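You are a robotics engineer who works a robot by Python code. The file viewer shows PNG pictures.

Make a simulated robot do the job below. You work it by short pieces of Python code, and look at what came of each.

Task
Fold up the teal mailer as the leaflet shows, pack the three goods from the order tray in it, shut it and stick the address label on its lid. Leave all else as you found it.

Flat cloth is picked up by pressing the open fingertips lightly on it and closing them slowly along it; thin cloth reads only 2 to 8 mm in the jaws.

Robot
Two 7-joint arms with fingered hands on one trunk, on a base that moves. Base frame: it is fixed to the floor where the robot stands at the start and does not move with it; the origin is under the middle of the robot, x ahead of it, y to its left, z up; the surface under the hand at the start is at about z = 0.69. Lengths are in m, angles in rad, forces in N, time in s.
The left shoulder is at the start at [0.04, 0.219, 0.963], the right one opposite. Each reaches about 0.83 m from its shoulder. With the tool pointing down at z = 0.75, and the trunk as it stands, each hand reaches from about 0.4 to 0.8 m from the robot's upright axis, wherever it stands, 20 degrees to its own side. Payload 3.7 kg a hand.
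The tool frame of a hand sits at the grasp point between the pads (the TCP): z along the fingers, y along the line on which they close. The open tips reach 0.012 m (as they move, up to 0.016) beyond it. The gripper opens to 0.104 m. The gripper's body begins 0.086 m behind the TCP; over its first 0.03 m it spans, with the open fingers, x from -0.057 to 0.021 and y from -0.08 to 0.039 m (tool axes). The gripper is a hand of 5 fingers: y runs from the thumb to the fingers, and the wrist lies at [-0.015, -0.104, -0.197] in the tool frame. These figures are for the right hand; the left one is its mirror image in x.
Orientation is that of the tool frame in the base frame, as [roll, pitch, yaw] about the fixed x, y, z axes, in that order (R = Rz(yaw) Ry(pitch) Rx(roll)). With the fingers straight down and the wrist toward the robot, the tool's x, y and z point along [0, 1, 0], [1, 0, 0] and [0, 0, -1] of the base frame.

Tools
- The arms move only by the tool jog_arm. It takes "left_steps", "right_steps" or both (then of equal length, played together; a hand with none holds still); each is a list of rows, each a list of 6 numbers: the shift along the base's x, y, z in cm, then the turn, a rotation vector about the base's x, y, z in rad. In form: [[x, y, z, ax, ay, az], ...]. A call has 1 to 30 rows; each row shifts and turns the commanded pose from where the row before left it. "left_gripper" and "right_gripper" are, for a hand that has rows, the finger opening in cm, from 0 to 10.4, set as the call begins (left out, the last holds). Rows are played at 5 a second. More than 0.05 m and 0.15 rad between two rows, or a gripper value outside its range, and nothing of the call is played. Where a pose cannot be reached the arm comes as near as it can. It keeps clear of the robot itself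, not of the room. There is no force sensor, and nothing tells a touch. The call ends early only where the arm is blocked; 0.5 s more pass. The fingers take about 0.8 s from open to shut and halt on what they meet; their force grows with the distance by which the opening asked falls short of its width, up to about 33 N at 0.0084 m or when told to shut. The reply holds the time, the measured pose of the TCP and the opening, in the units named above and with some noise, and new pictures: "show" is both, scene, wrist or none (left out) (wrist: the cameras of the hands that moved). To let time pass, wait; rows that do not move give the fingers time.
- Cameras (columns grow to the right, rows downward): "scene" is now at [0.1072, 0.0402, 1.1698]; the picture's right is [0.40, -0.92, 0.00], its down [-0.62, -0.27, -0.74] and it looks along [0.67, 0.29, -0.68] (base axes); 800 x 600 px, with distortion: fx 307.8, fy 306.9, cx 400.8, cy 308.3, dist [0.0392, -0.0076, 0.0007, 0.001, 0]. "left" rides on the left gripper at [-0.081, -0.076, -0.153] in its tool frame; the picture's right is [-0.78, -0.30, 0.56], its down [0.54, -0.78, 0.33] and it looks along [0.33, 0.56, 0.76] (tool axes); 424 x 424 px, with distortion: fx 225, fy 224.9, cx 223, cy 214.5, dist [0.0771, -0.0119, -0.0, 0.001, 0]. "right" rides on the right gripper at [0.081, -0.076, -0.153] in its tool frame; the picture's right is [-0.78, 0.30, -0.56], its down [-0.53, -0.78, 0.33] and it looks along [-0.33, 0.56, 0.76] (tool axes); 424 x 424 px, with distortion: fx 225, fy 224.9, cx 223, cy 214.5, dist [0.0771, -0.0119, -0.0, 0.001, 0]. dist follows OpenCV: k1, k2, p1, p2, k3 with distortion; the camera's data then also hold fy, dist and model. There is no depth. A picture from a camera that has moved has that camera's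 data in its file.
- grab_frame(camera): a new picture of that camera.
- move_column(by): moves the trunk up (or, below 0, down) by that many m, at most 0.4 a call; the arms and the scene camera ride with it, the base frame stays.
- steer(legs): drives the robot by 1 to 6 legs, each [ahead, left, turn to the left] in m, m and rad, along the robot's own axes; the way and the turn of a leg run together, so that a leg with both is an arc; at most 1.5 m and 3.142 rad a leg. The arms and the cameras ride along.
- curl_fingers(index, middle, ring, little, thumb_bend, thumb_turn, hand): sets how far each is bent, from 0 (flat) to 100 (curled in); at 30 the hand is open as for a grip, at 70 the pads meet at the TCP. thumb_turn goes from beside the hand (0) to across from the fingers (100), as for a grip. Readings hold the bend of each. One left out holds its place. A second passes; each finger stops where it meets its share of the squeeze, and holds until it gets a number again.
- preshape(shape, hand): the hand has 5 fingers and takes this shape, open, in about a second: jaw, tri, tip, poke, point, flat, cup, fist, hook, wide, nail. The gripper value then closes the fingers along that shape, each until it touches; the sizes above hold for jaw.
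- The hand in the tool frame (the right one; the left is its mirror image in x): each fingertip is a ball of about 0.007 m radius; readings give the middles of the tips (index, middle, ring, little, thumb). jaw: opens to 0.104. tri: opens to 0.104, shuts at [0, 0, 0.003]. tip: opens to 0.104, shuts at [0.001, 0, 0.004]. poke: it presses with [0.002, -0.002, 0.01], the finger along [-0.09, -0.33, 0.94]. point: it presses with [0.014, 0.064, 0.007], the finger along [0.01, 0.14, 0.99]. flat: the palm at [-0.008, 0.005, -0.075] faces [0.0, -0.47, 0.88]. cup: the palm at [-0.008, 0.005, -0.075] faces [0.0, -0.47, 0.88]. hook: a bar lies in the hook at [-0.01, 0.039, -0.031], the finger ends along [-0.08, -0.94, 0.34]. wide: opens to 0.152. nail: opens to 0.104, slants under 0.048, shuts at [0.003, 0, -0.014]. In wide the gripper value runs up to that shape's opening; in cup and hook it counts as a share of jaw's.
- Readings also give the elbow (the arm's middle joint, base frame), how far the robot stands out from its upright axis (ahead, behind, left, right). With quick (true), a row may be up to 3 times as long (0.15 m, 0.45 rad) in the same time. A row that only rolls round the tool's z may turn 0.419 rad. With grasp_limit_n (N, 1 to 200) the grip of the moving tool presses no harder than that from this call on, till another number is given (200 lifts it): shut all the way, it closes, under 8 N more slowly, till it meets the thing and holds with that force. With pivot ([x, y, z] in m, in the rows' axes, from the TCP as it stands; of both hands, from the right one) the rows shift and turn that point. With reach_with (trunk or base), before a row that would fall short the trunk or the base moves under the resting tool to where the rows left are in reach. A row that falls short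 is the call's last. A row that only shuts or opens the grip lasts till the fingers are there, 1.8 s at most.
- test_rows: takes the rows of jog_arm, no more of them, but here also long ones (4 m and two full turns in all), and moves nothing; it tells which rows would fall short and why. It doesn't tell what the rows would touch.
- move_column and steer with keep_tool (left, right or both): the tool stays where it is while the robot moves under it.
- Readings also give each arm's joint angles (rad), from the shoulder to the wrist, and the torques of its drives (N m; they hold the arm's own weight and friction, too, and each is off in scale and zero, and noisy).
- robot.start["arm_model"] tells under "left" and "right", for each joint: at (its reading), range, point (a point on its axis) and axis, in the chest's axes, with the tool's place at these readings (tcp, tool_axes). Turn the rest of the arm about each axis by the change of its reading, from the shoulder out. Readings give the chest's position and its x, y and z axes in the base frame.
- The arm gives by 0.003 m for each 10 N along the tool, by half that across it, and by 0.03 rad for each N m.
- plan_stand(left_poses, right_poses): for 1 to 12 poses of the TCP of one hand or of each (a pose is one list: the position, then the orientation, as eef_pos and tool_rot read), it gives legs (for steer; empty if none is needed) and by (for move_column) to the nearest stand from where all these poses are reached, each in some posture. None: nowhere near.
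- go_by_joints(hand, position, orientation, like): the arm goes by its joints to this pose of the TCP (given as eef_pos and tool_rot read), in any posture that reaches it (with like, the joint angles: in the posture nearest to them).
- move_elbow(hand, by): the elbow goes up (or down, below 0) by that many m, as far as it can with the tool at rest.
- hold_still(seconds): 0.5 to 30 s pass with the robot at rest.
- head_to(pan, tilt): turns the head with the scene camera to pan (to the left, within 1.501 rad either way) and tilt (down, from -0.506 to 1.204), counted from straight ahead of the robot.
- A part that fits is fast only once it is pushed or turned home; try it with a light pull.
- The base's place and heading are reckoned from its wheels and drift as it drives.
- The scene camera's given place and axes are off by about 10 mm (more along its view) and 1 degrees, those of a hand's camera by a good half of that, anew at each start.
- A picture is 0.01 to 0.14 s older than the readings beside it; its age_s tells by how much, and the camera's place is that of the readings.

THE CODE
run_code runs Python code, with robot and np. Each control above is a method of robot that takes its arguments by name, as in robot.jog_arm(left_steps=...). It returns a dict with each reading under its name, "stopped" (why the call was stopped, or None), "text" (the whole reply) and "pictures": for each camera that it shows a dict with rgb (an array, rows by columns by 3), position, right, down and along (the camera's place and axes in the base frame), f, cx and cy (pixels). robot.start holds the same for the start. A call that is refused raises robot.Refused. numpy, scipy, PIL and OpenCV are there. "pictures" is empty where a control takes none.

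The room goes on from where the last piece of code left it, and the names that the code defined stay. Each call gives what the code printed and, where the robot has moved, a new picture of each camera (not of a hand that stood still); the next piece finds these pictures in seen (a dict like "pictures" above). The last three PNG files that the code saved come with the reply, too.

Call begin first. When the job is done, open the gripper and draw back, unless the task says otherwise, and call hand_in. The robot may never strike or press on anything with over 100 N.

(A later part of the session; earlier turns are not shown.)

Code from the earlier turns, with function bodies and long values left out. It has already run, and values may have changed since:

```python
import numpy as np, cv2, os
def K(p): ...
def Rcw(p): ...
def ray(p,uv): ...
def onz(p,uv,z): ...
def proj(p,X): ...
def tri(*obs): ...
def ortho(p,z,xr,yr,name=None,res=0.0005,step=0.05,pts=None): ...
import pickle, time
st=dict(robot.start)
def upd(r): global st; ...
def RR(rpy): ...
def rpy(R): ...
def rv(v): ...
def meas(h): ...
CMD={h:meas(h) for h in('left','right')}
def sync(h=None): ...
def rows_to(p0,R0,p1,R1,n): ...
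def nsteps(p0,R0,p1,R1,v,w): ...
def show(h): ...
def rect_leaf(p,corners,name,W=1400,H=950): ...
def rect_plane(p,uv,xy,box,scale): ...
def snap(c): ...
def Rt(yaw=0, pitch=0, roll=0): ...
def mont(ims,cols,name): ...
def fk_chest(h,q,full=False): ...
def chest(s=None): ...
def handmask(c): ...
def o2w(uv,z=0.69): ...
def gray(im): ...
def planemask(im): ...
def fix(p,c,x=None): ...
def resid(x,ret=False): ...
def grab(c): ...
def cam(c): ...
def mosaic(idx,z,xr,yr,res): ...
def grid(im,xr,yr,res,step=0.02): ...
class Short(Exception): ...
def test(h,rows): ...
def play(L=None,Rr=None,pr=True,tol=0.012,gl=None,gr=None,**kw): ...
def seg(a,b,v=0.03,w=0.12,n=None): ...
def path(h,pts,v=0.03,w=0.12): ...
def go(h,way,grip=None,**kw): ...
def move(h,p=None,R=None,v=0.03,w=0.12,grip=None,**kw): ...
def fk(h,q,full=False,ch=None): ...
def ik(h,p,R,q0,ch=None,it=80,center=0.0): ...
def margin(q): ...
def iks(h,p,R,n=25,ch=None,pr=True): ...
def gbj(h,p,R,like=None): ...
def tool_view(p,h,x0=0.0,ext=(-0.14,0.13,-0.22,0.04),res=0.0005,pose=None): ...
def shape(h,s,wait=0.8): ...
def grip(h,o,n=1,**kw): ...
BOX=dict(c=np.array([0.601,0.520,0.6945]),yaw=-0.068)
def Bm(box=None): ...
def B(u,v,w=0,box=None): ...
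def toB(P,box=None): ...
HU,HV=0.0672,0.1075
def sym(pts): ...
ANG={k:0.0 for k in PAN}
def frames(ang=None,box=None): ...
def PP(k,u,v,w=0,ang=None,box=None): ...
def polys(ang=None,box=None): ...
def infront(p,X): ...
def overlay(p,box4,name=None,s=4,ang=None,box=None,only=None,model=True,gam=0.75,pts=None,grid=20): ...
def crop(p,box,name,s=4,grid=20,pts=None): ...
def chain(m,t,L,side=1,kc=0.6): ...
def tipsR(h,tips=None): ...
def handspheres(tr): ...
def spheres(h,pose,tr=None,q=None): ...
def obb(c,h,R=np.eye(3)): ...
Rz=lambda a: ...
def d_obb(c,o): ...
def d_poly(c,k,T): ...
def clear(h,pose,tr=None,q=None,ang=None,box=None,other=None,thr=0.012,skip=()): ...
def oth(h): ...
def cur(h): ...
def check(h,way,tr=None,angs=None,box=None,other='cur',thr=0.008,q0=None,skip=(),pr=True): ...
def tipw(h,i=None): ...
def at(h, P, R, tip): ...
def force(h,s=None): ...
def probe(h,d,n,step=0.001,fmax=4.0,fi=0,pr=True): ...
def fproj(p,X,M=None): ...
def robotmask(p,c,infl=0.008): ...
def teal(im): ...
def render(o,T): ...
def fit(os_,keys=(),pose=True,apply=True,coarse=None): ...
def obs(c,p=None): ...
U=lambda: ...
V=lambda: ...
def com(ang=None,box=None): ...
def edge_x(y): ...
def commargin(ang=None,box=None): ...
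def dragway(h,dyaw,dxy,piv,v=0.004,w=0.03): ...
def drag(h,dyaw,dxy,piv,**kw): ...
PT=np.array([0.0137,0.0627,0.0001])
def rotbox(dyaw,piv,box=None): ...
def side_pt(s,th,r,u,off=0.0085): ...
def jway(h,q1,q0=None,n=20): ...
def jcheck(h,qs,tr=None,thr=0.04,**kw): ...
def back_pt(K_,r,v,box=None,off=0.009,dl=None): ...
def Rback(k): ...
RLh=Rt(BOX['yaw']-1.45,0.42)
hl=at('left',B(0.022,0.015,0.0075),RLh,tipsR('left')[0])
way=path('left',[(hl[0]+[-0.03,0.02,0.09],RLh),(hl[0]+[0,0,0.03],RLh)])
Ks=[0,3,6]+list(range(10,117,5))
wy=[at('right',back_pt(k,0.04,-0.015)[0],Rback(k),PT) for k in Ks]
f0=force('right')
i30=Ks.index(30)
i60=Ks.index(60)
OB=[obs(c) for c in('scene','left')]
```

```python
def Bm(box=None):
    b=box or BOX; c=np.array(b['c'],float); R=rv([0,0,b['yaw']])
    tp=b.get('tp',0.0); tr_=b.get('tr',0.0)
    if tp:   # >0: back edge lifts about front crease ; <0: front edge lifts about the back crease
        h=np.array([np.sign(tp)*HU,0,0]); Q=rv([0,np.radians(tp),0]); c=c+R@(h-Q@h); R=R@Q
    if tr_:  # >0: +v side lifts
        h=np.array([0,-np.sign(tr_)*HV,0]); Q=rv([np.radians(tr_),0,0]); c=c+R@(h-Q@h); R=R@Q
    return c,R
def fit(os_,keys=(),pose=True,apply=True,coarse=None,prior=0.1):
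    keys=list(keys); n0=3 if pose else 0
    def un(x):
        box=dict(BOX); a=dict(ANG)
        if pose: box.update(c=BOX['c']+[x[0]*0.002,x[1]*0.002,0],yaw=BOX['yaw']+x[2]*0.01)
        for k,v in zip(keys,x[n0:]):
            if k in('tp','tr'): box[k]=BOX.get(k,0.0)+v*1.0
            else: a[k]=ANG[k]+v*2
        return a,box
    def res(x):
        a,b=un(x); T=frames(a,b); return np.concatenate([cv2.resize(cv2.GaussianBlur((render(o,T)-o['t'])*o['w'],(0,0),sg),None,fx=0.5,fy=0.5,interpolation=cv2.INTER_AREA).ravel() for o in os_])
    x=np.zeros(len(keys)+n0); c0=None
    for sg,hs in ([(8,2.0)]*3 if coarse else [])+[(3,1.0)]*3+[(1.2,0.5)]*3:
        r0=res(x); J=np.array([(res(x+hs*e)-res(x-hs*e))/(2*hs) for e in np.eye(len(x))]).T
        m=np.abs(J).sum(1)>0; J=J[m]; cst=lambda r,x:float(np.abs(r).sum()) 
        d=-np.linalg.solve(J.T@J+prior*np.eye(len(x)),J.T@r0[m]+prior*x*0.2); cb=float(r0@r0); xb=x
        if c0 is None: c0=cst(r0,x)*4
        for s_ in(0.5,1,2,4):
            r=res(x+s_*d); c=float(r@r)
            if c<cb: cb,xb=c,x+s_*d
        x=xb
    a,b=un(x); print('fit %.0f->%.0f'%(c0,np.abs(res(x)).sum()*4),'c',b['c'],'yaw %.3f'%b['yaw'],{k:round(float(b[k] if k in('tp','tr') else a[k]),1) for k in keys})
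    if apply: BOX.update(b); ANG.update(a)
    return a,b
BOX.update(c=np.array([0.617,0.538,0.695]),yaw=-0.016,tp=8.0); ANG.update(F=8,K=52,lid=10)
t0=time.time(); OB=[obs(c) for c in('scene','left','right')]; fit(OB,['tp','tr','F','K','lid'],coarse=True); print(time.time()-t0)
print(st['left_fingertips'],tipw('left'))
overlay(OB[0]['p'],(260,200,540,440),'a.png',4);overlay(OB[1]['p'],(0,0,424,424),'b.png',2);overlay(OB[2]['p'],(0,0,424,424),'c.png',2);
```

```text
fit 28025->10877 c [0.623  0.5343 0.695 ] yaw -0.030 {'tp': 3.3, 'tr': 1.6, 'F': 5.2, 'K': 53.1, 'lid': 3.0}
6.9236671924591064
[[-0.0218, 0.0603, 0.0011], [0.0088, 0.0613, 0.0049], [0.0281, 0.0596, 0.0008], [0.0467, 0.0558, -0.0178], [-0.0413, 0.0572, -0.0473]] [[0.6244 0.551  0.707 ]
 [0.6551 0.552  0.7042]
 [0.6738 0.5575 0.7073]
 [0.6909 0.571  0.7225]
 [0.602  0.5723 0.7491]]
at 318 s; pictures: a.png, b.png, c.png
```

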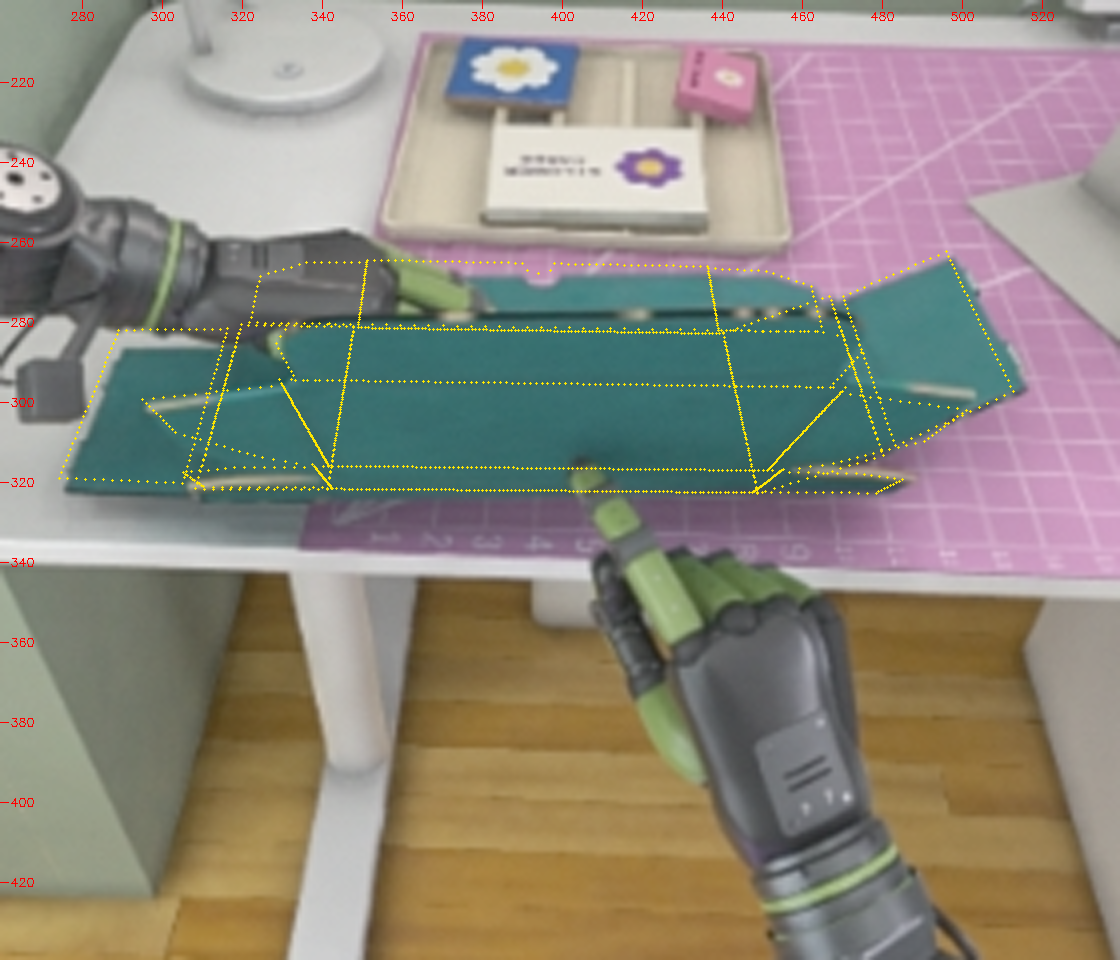

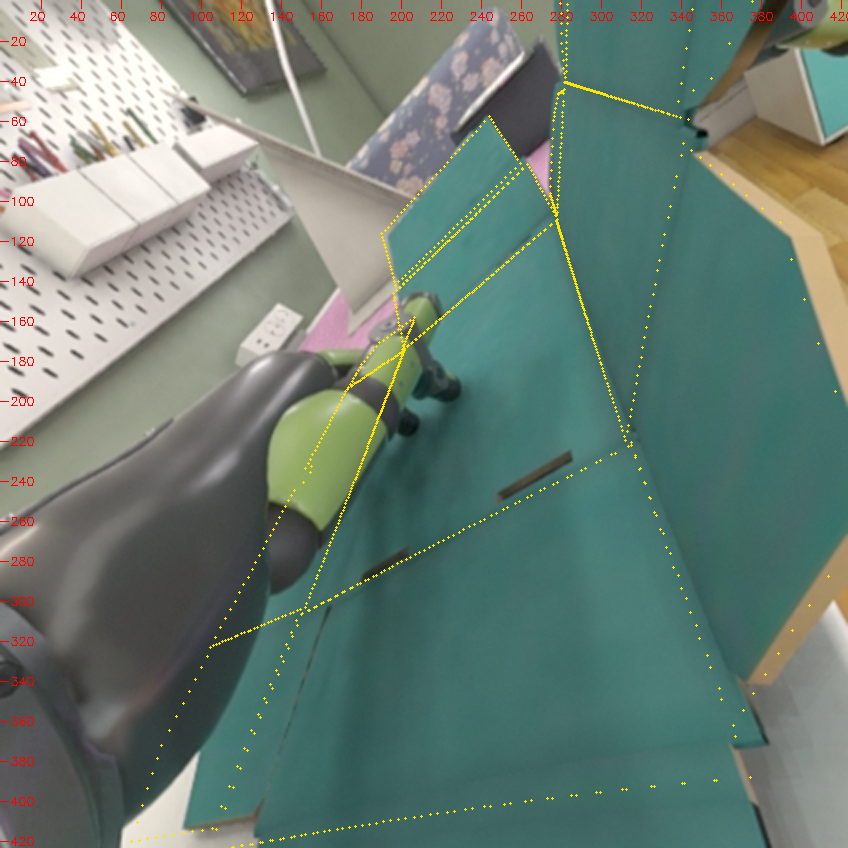

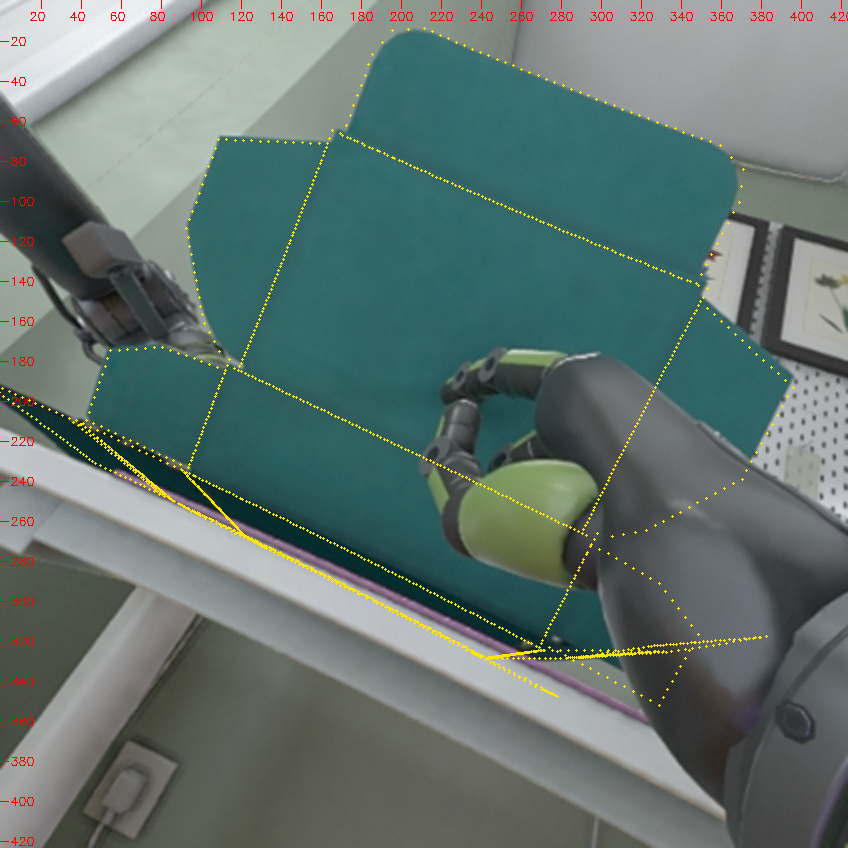

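```python
i90=Ks.index(90); go('right',wy[i60+1:i90+1]); print(force('right'),force('left'),st['right_fingertips'][0],tipw('left')[:3])
BOX.update(c=np.array([0.618,0.537,0.695]),yaw=-0.016,tp=0.0,tr=0.0); ANG.update(F=0,K=88,lid=8)
OB=[obs(c) for c in('scene','left','right')]; fit(OB,['K','lid'],coarse=True)
overlay(OB[0]['p'],(260,150,540,390),'a.png',4);overlay(OB[1]['p'],(0,0,424,424),'b.png',2);overlay(OB[2]['p'],(0,0,424,424),'c.png',2);
```

```text
right t 320.1 pos [0.5323 0.5037 0.7416] err mm [0.8 0.1 1.2] rot err [-0.    -0.007 -0.001] open 0.0 q [0.049, 0.23, -0.44, 1.868, 0.482, 0.089, -0.257]
[ 7.7831  1.2469 10.8394] [ 0.7419  5.3898 17.6696] [0.0142, 0.064, 0.0] [[0.6087 0.5567 0.7017]
 [0.6607 0.5557 0.7026]
 [0.6722 0.5575 0.7016]]
fit 17037->11879 c [0.6187 0.5313 0.695 ] yaw -0.037 {'K': 86.9, 'lid': 8.6}
at 320 s; pictures: scene, right, left, a.png, b.png, c.png
```

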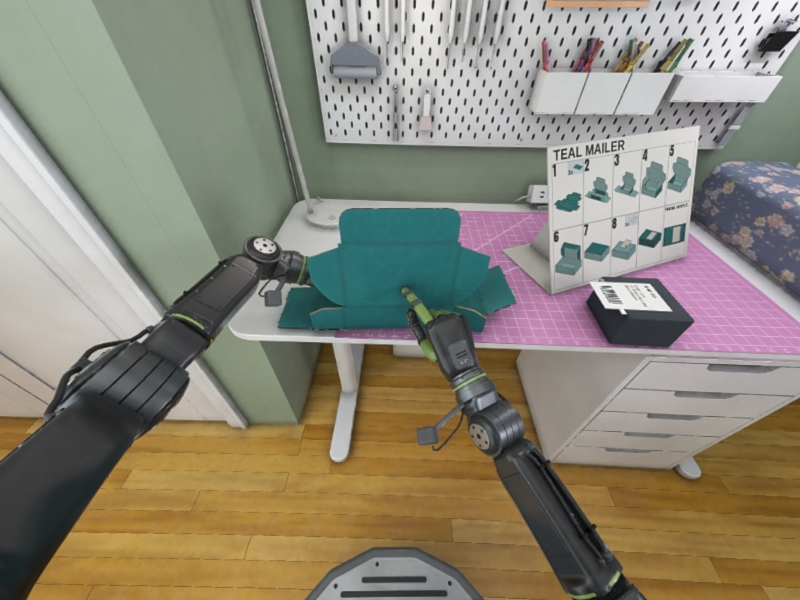

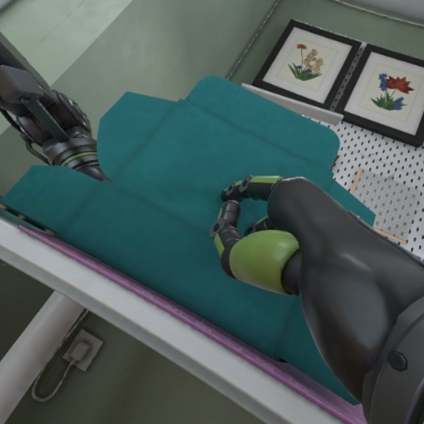

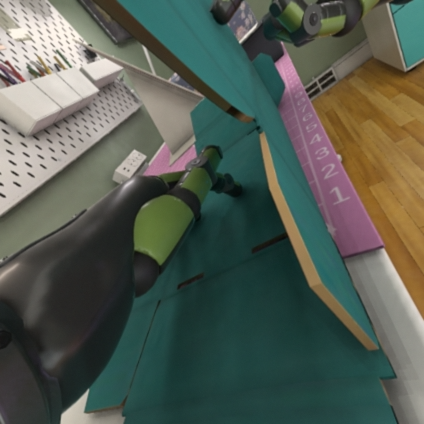

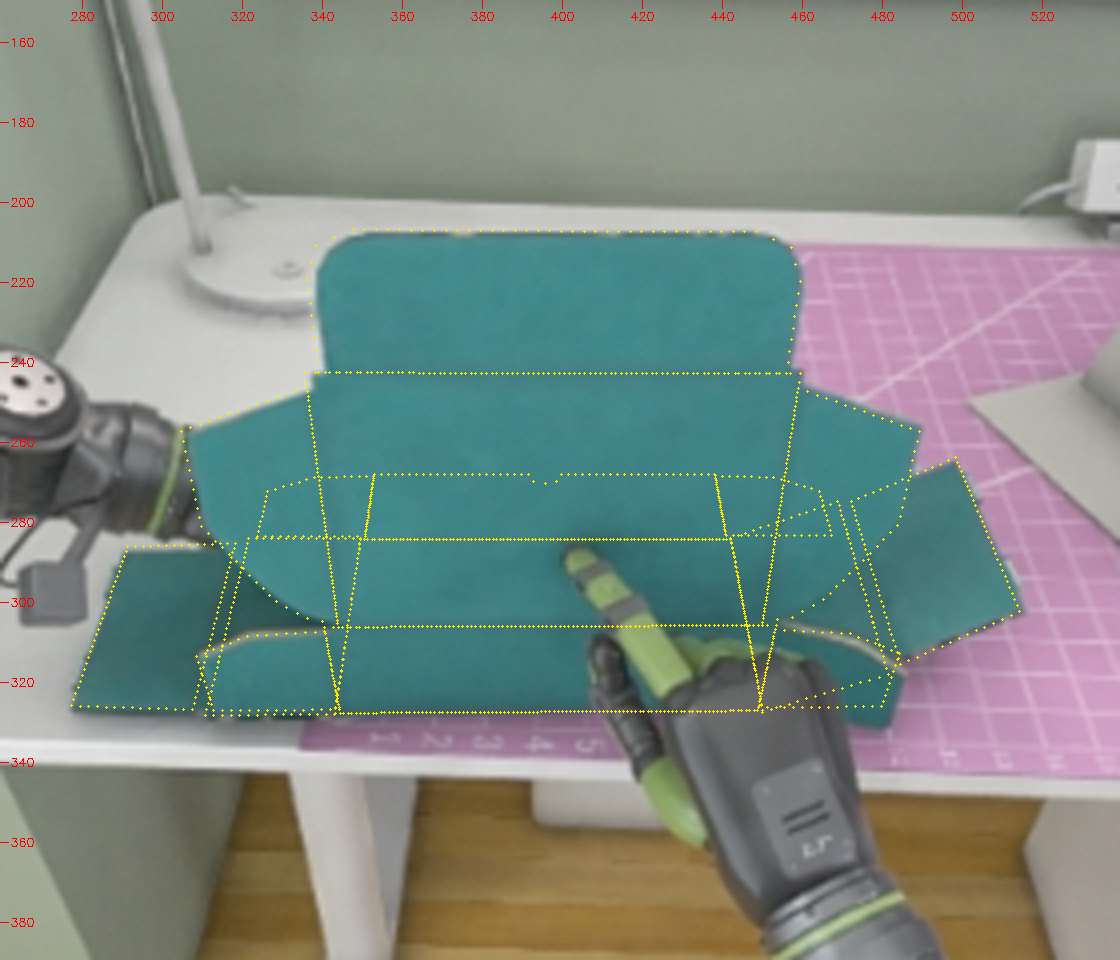

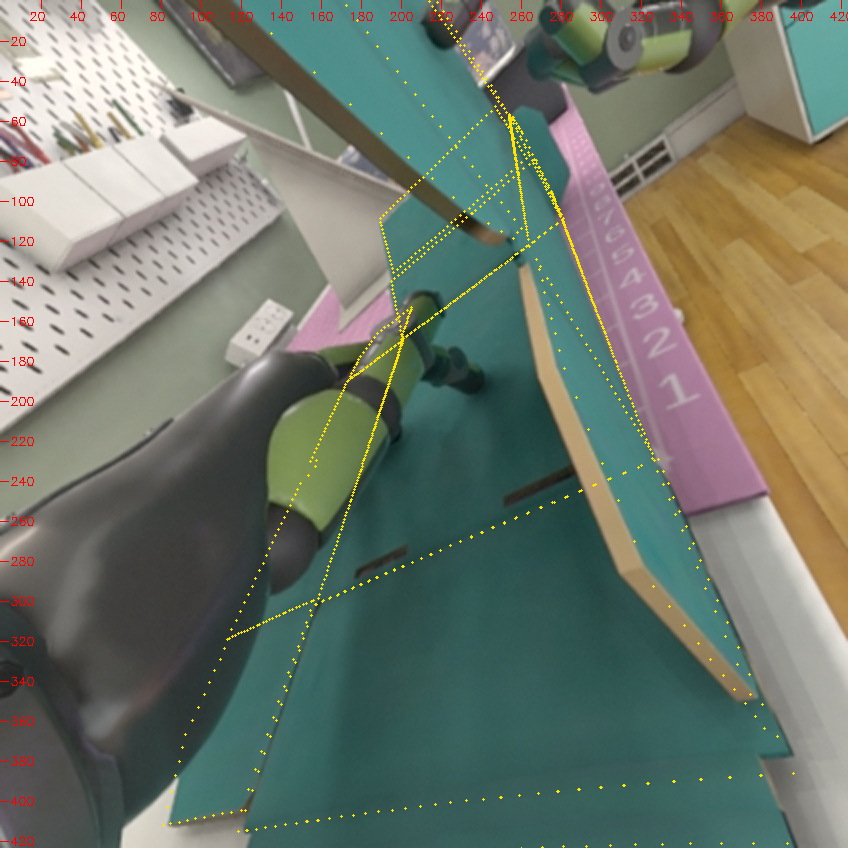

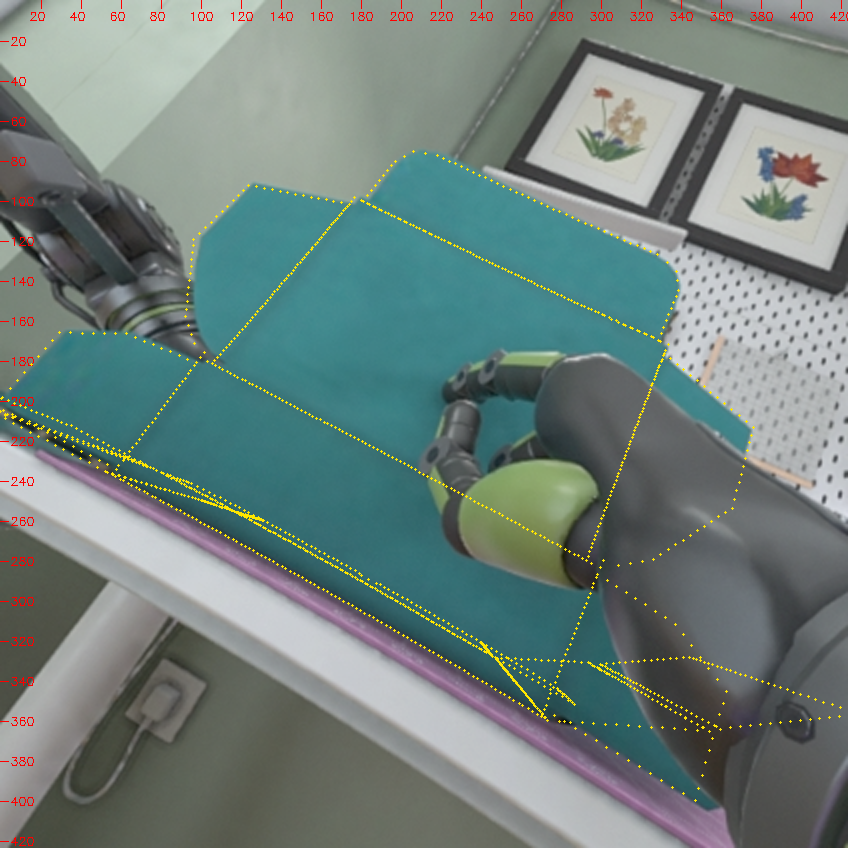

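```python
for i in range(i90+1,len(Ks)):
    go('right',[wy[i]],pr=False); print(Ks[i],np.round(force('right'),1),np.round(force('left'),1),st['right_fingertips'][0],np.round(tipw('left')[:3,2],4))
ANG.update(K=112,lid=8,eKR=-20)
OB=[obs(c) for c in('scene','left','right')]; fit(OB,['K','lid','eKR'],coarse=True)
overlay(OB[0]['p'],(260,150,540,390),'a.png',4);overlay(OB[1]['p'],(0,0,424,424),'b.png',2)
go('right',wy[Ks.index(75):-1][::-1]); upd(robot.hold_still(seconds=1)); ANG.update(K=88,lid=3,eKR=-15)
OB=[obs(c) for c in('scene','left','right')]; fit(OB,['K','lid','eKR'],coarse=True)
overlay(OB[1]['p'],(0,0,424,424),'c.png',2);
```

```text
95 [ 6.1 -0.2 10.7] [-1.7  5.4 14.6] [0.0142, 0.064, 0.0] [0.7038 0.7017 0.706 ]
100 [7.9 1.1 9.5] [ 0.7  5.  16.9] [0.0135, 0.0637, -0.0008] [0.7032 0.7031 0.7038]
105 [7.3 0.9 9.2] [ 1.   5.4 14.7] [0.0142, 0.0639, -0.0005] [0.7045 0.7023 0.7067]
110 [5.9 0.2 9.4] [-1.2  3.2 15.8] [0.0145, 0.0617, 0.0003] [0.7035 0.7024 0.7042]
115 [ 8.2 -0.3  9. ] [ 1.9  3.7 17.6] [0.013, 0.063, -0.0004] [0.7018 0.7024 0.7036]
fit 22612->9014 c [0.6323 0.5334 0.695 ] yaw 0.032 {'K': 105.4, 'lid': 6.3, 'eKR': -20.2}
right t 326.4 pos [0.5088 0.5045 0.7349] err mm [-0.3 -1.6  0.5] rot err [-0.001  0.002 -0.001] open 0.0001 q [-0.009, 0.26, -0.48, 1.861, 0.456, 0.25, -0.244]
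fit 48752->9922 c [0.627  0.5304 0.695 ] yaw 0.026 {'K': 75.0, 'lid': -2.1, 'eKR': -18.4}
at 327 s; pictures: scene, right, a.png, b.png, c.png
```

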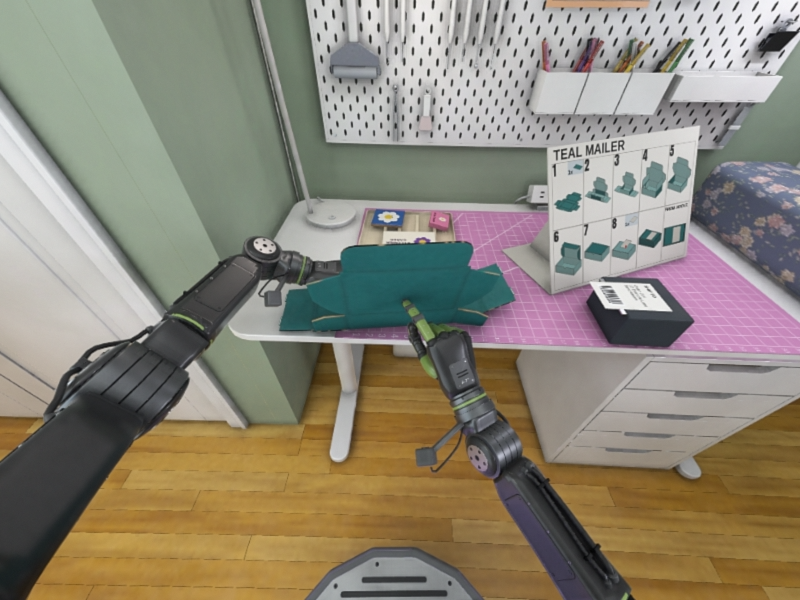

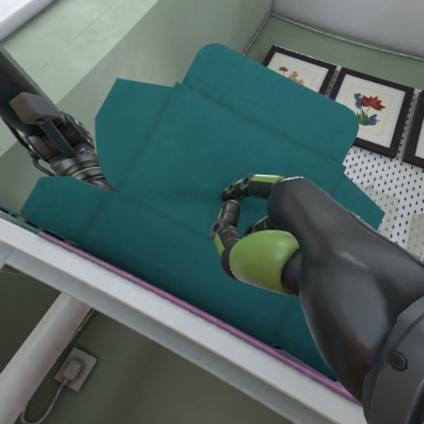

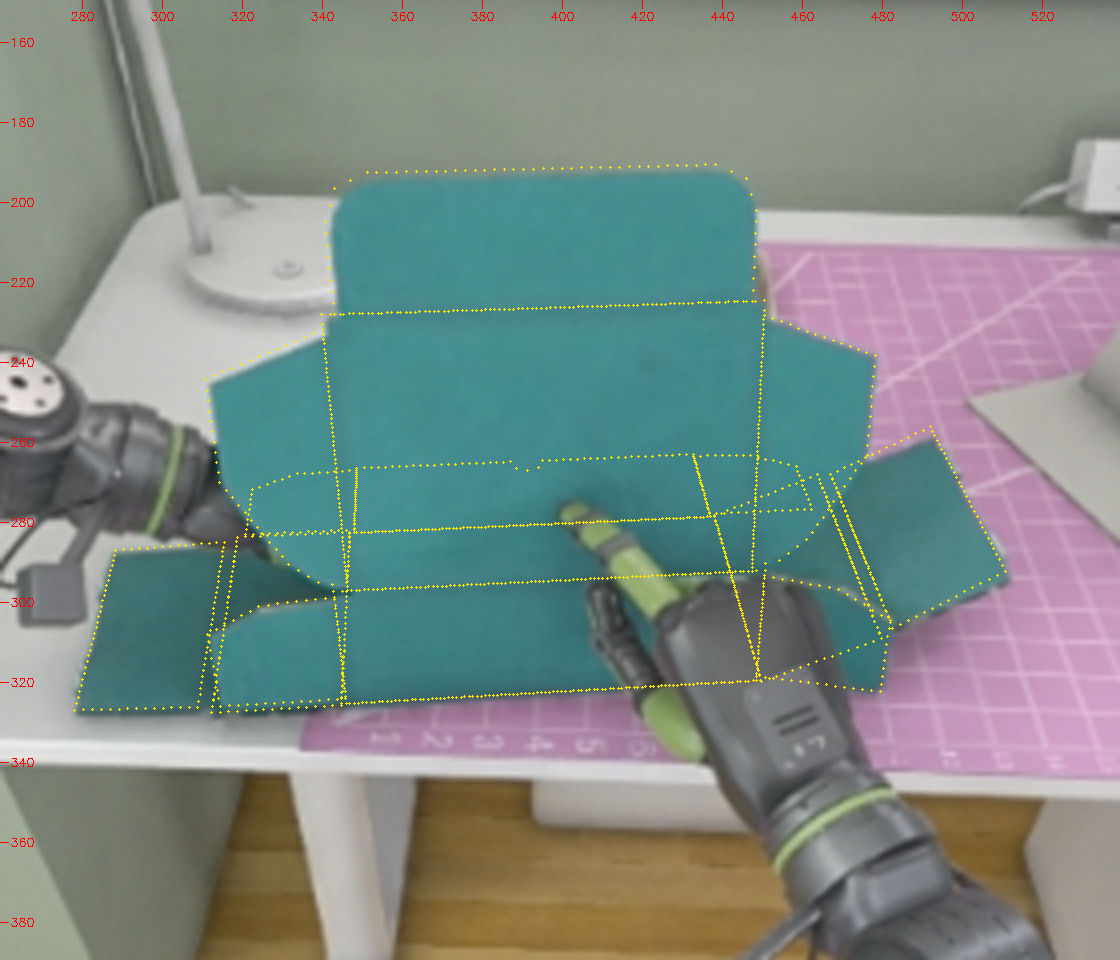

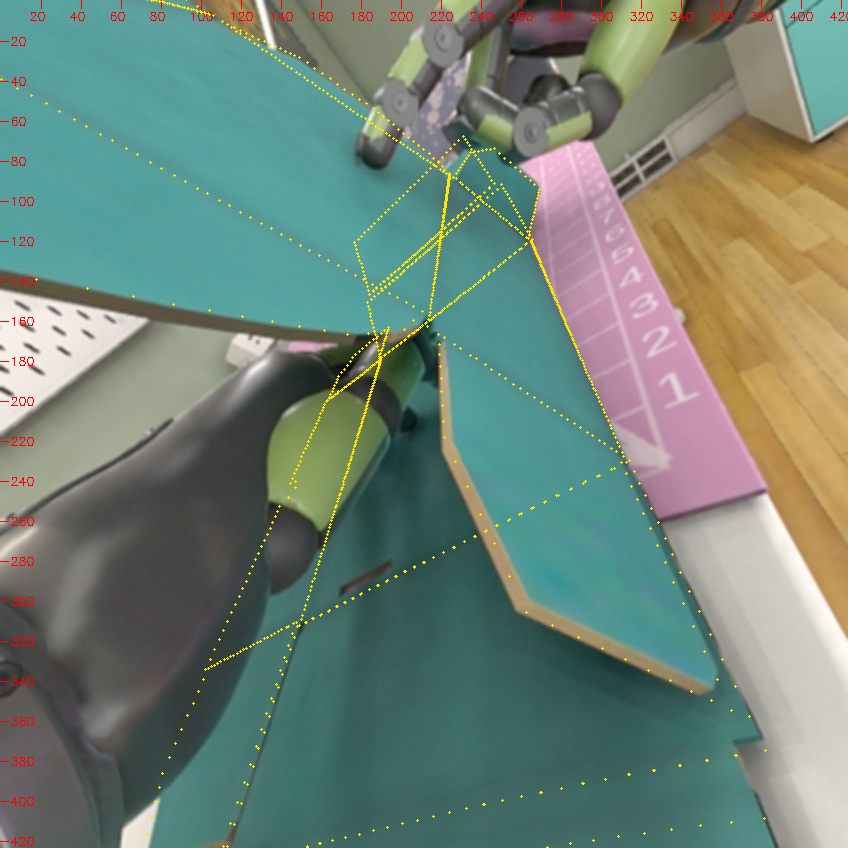

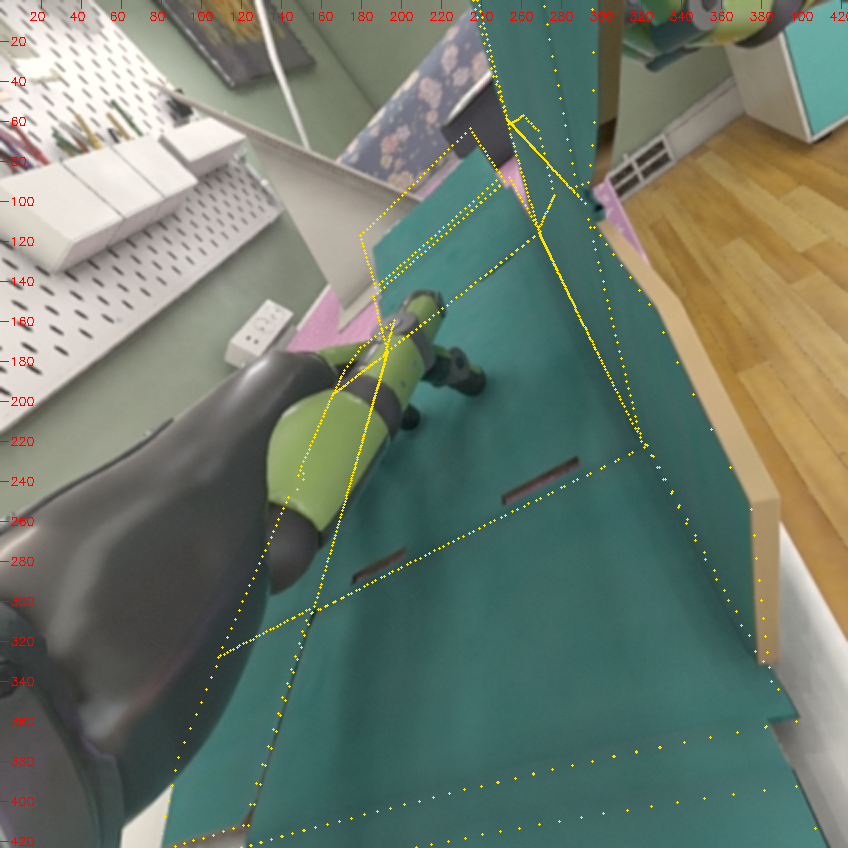

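```python
go('right',wy[Ks.index(55):Ks.index(75)][::-1]); upd(robot.hold_still(seconds=1))
OB=[obs(c) for c in('scene','left','right')]; fit(OB,['K','lid','eKR','SR'],coarse=True)
overlay(OB[0]['p'],(260,150,540,390),'a.png',4);overlay(OB[2]['p'],(0,0,424,424),'b.png',2);print(force('left'),st['left_fingertips'])
```

```text
right t 328.7 pos [0.4827 0.5059 0.7184] err mm [-0.3 -3.5  1.7] rot err [-0.001 -0.004  0.003] open 0.096 q [-0.033, 0.312, -0.574, 1.772, 0.463, 0.529, -0.258]
fit 38303->10505 c [0.6227 0.5285 0.695 ] yaw 0.029 {'K': 68.1, 'lid': -2.7, 'eKR': -7.9, 'SR': 18.5}
[ 1.193   4.1975 18.1529] [[-0.0349, 0.0533, -0.001], [0.0055, 0.0609, 0.0021], [0.028, 0.059, -0.0002], [0.0472, 0.0562, -0.0179], [-0.0425, 0.0558, -0.0466]]
at 330 s; pictures: scene, right, a.png, b.png
```

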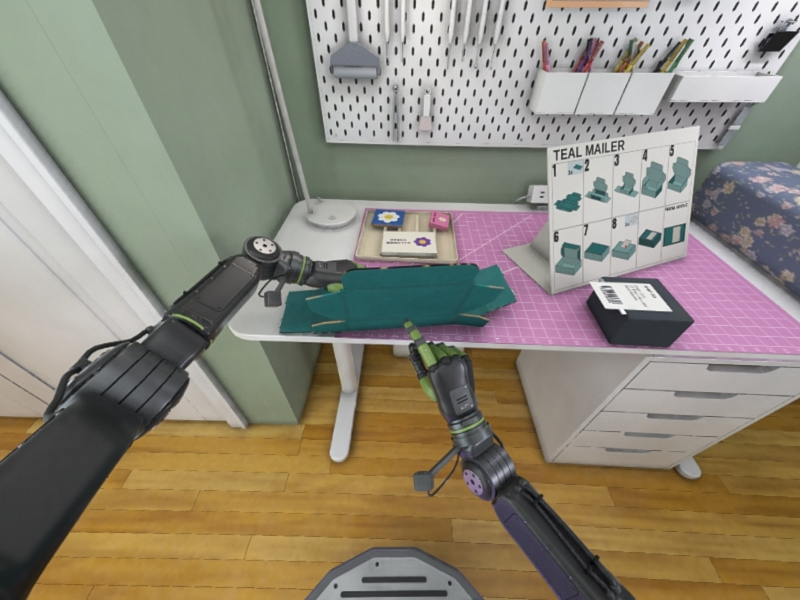

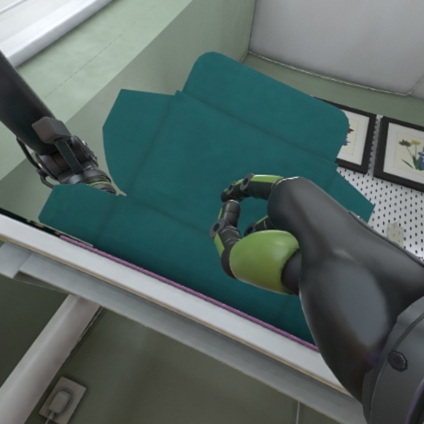

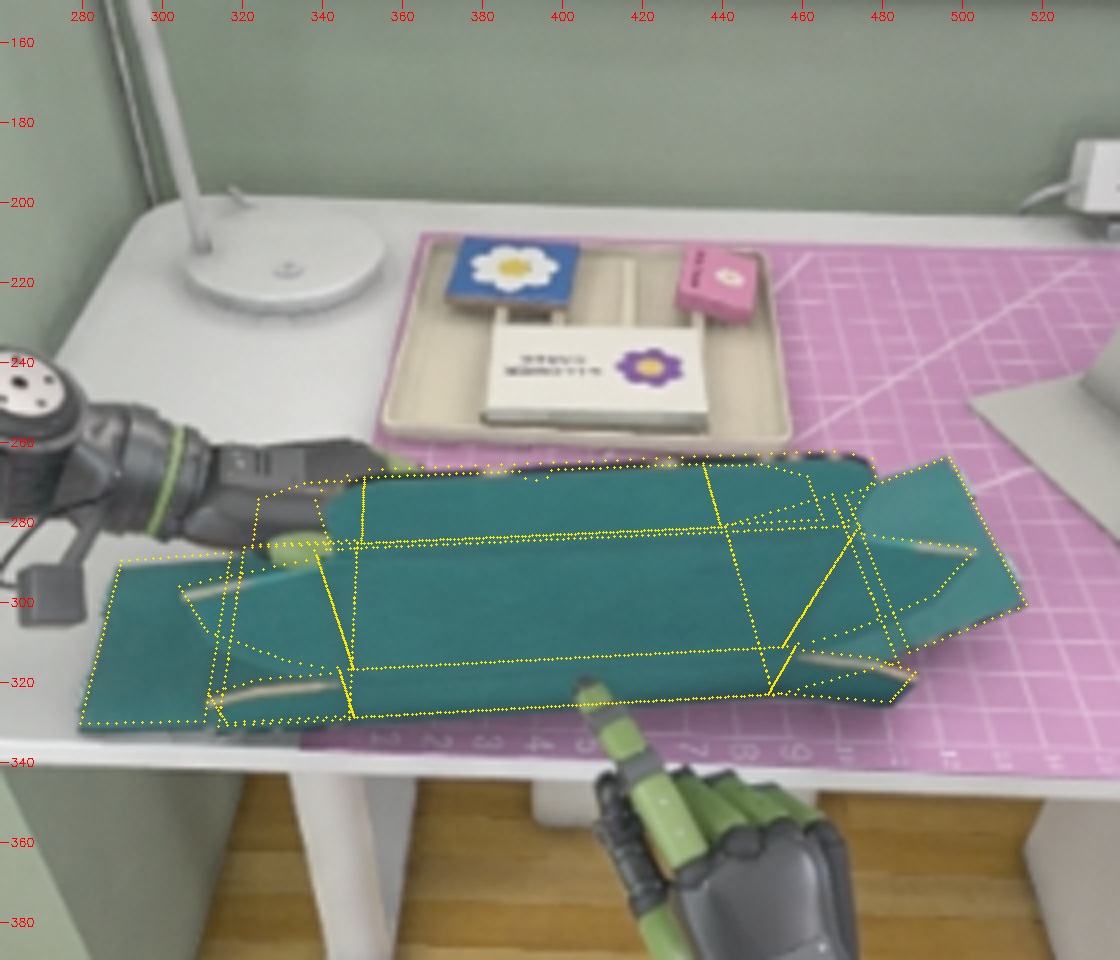

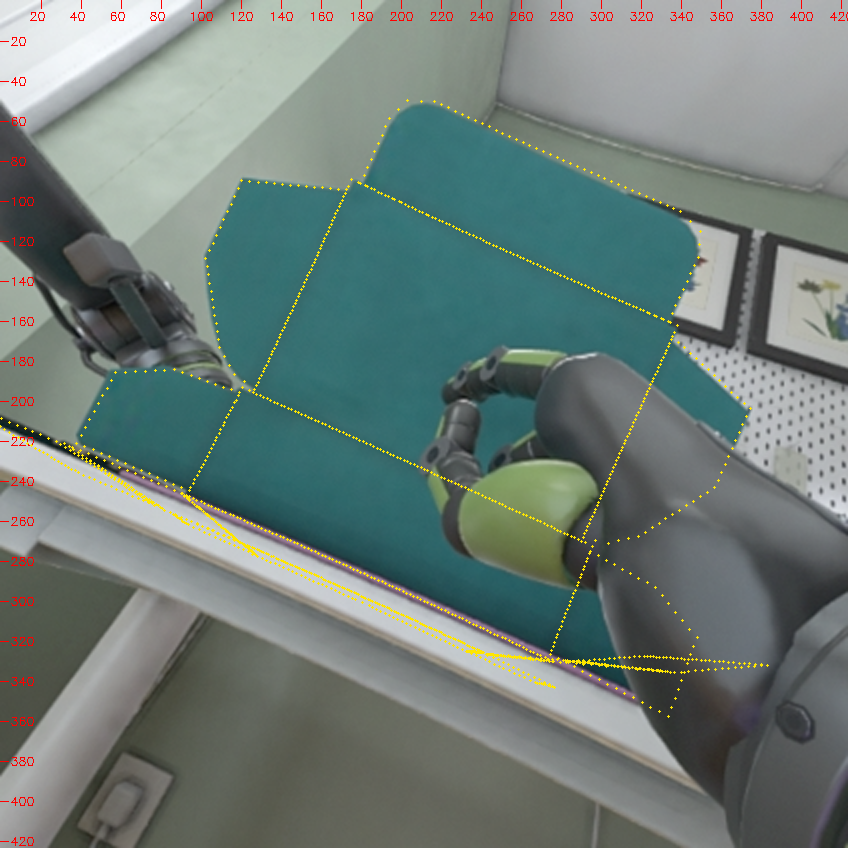

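```python
ANG.update(K=67,lid=0,SR=21,eKR=-8)
move('right',CMD['right'][0]+[-0.06,-0.01,-0.005])
move('left',CMD['left'][0]+[0,0,0.014],v=0.004)
upd(robot.curl_fingers(index=30,middle=30,ring=30,little=30,hand='left')); upd(robot.hold_still(seconds=0.5)); print(st['left_fingertips'])
print(toB(tipw('left')))
d=toB(tipw('left',0))
way=seg(CMD['left'],(CMD['left'][0]+U()*(-0.030-d[0])+V()*(-0.005-d[1]),CMD['left'][1]),v=0.01); check('left',way,thr=0.015)
go('left',way); move('left',CMD['left'][0]-U()*0.042,v=0.004); move('left',CMD['left'][0]+U()*0.03,v=0.01)
BOX['c']=BOX['c']-U()*0.033
OB=[obs(c) for c in('scene','left','right')]; fit(OB,['K','lid','SR'],coarse=True); print(commargin())
```

```text
right t 330.8 pos [0.4235 0.4999 0.7134] err mm [0.5 0.5 1.7] rot err [-0.002 -0.003  0.005] open 0.096 q [-0.208, 0.367, -0.567, 1.901, 0.436, 0.581, -0.293]
left t 332.1 pos [0.637  0.6081 0.6902] err mm [-0.8  0.7  0.7] rot err [ 0.001 -0.001 -0.001] open 0.032 q [1.108, 0.339, -0.888, 0.745, 1.939, -1.208, -1.37]
[[-0.0059, 0.0563, 0.0044], [0.0112, 0.0597, 0.0038], [0.0288, 0.06, -0.0005], [0.0472, 0.0562, -0.0179], [-0.041, 0.056, -0.047]]
[[ 0.0144  0.0256  0.0144]
 [ 0.0317  0.024   0.0164]
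 [ 0.0491  0.0268  0.0204]
 [ 0.0666  0.0387  0.0348]
 [-0.0222  0.0441  0.0612]]
left n 6 margin 0.74 ikerr 0.0000 {'cam~dL': (2, 5), 'idxT~base': (5, 0), 'midT~base': (7, 0), 'idxT~desk': (9, 0), 'ringT~base': (11, 0), 'midT~desk': (11, 0)}
left t 335.5 pos [0.5923 0.5756 0.6902] err mm [-2.1  0.1  0.7] rot err [ 0.001 -0.001 -0.001] open 0.0471 q [0.997, 0.429, -0.913, 1.103, 1.871, -1.072, -1.162]
left t 337.9 pos [0.5526 0.5758 0.6896] err mm [0.2 1.5 0.1] rot err [ 0.001 -0.001 -0.001] open 0.0467 q [0.918, 0.531, -0.918, 1.351, 1.824, -1.0, -1.035]
left t 338.9 pos [0.5824 0.5766 0.6912] err mm [0.  1.5 1.7] rot err [-0.002 -0.    -0.001] open 0.0467 q [0.97, 0.454, -0.899, 1.175, 1.848, -1.061, -1.121]
fit 23981->12284 c [0.6074 0.5356 0.695 ] yaw 0.107 {'K': 67.0, 'lid': -12.5, 'SR': 19.0}
0.04472945143486018
at 339 s; pictures: scene, right, left
```

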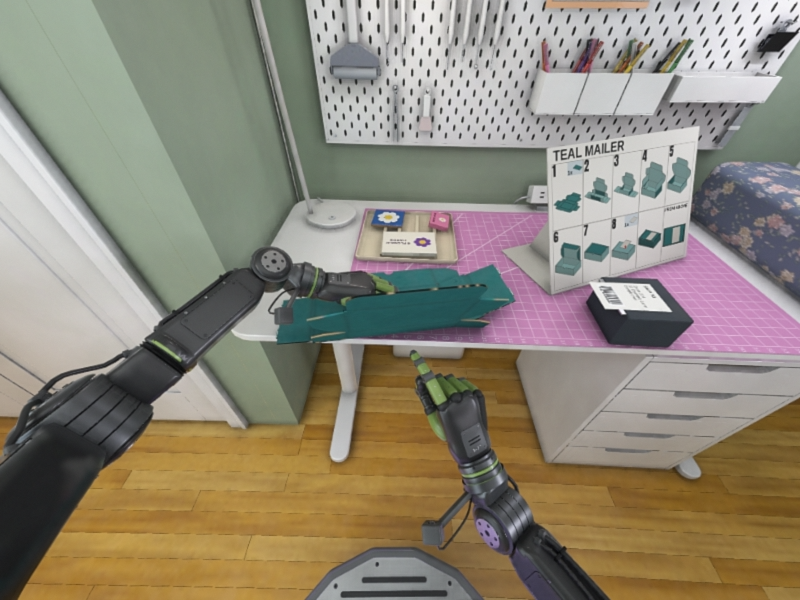

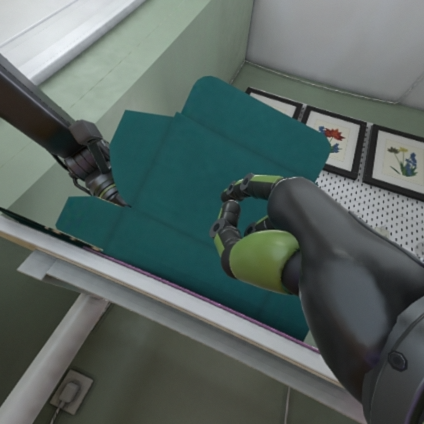

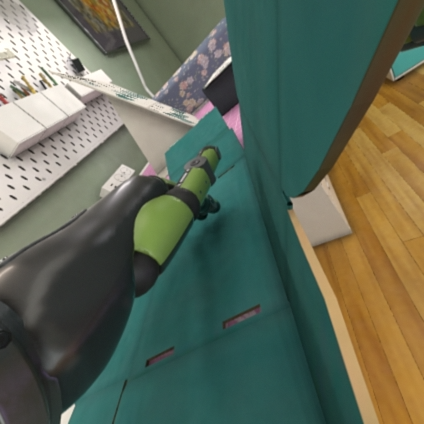

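```python
def safe(h,way,allow=(),lim=0.004,**kw):
    res,q=check(h,way,**kw)
    bad={k:round(d*1000) for k,(d,i) in res.items() if d<lim and not any(all(t in k for t in a.split('*')) for a in allow)}
    if bad: raise Short('collision predicted %s'%bad)
    return way
move('left',CMD['left'][0]+U()*0.035+[0,0,0.01],v=0.01); move('left',CMD['left'][0]+V()*0.05+U()*0.02,v=0.015)
OB=[obs(c) for c in('scene','left','right')]; fit(OB,['K','lid','SR','dL','eKR'],coarse=True); print(commargin())
overlay(OB[0]['p'],(260,200,540,390),'a.png',4);overlay(OB[2]['p'],(0,0,424,424),'b.png',2);overlay(OB[1]['p'],(0,0,424,424),'c.png',2);
```

```text
left t 340.3 pos [0.6151 0.5804 0.699 ] err mm [-2.1  1.5 -0.5] rot err [-0.001 -0.001 -0.003] open 0.0467 q [1.051, 0.37, -0.876, 0.958, 1.868, -1.138, -1.22]
left t 341.6 pos [0.6309 0.6328 0.6986] err mm [-0.8  2.  -0.9] rot err [-0.002 -0.    -0.001] open 0.0467 q [1.086, 0.407, -0.857, 0.82, 1.934, -1.237, -1.346]
fit 11111->9104 c [0.6079 0.5329 0.695 ] yaw 0.086 {'K': 65.1, 'lid': -4.3, 'SR': 18.8, 'dL': -7.9, 'eKR': -7.3}
0.04691095091661146
at 342 s; pictures: scene, left, a.png, b.png, c.png
```

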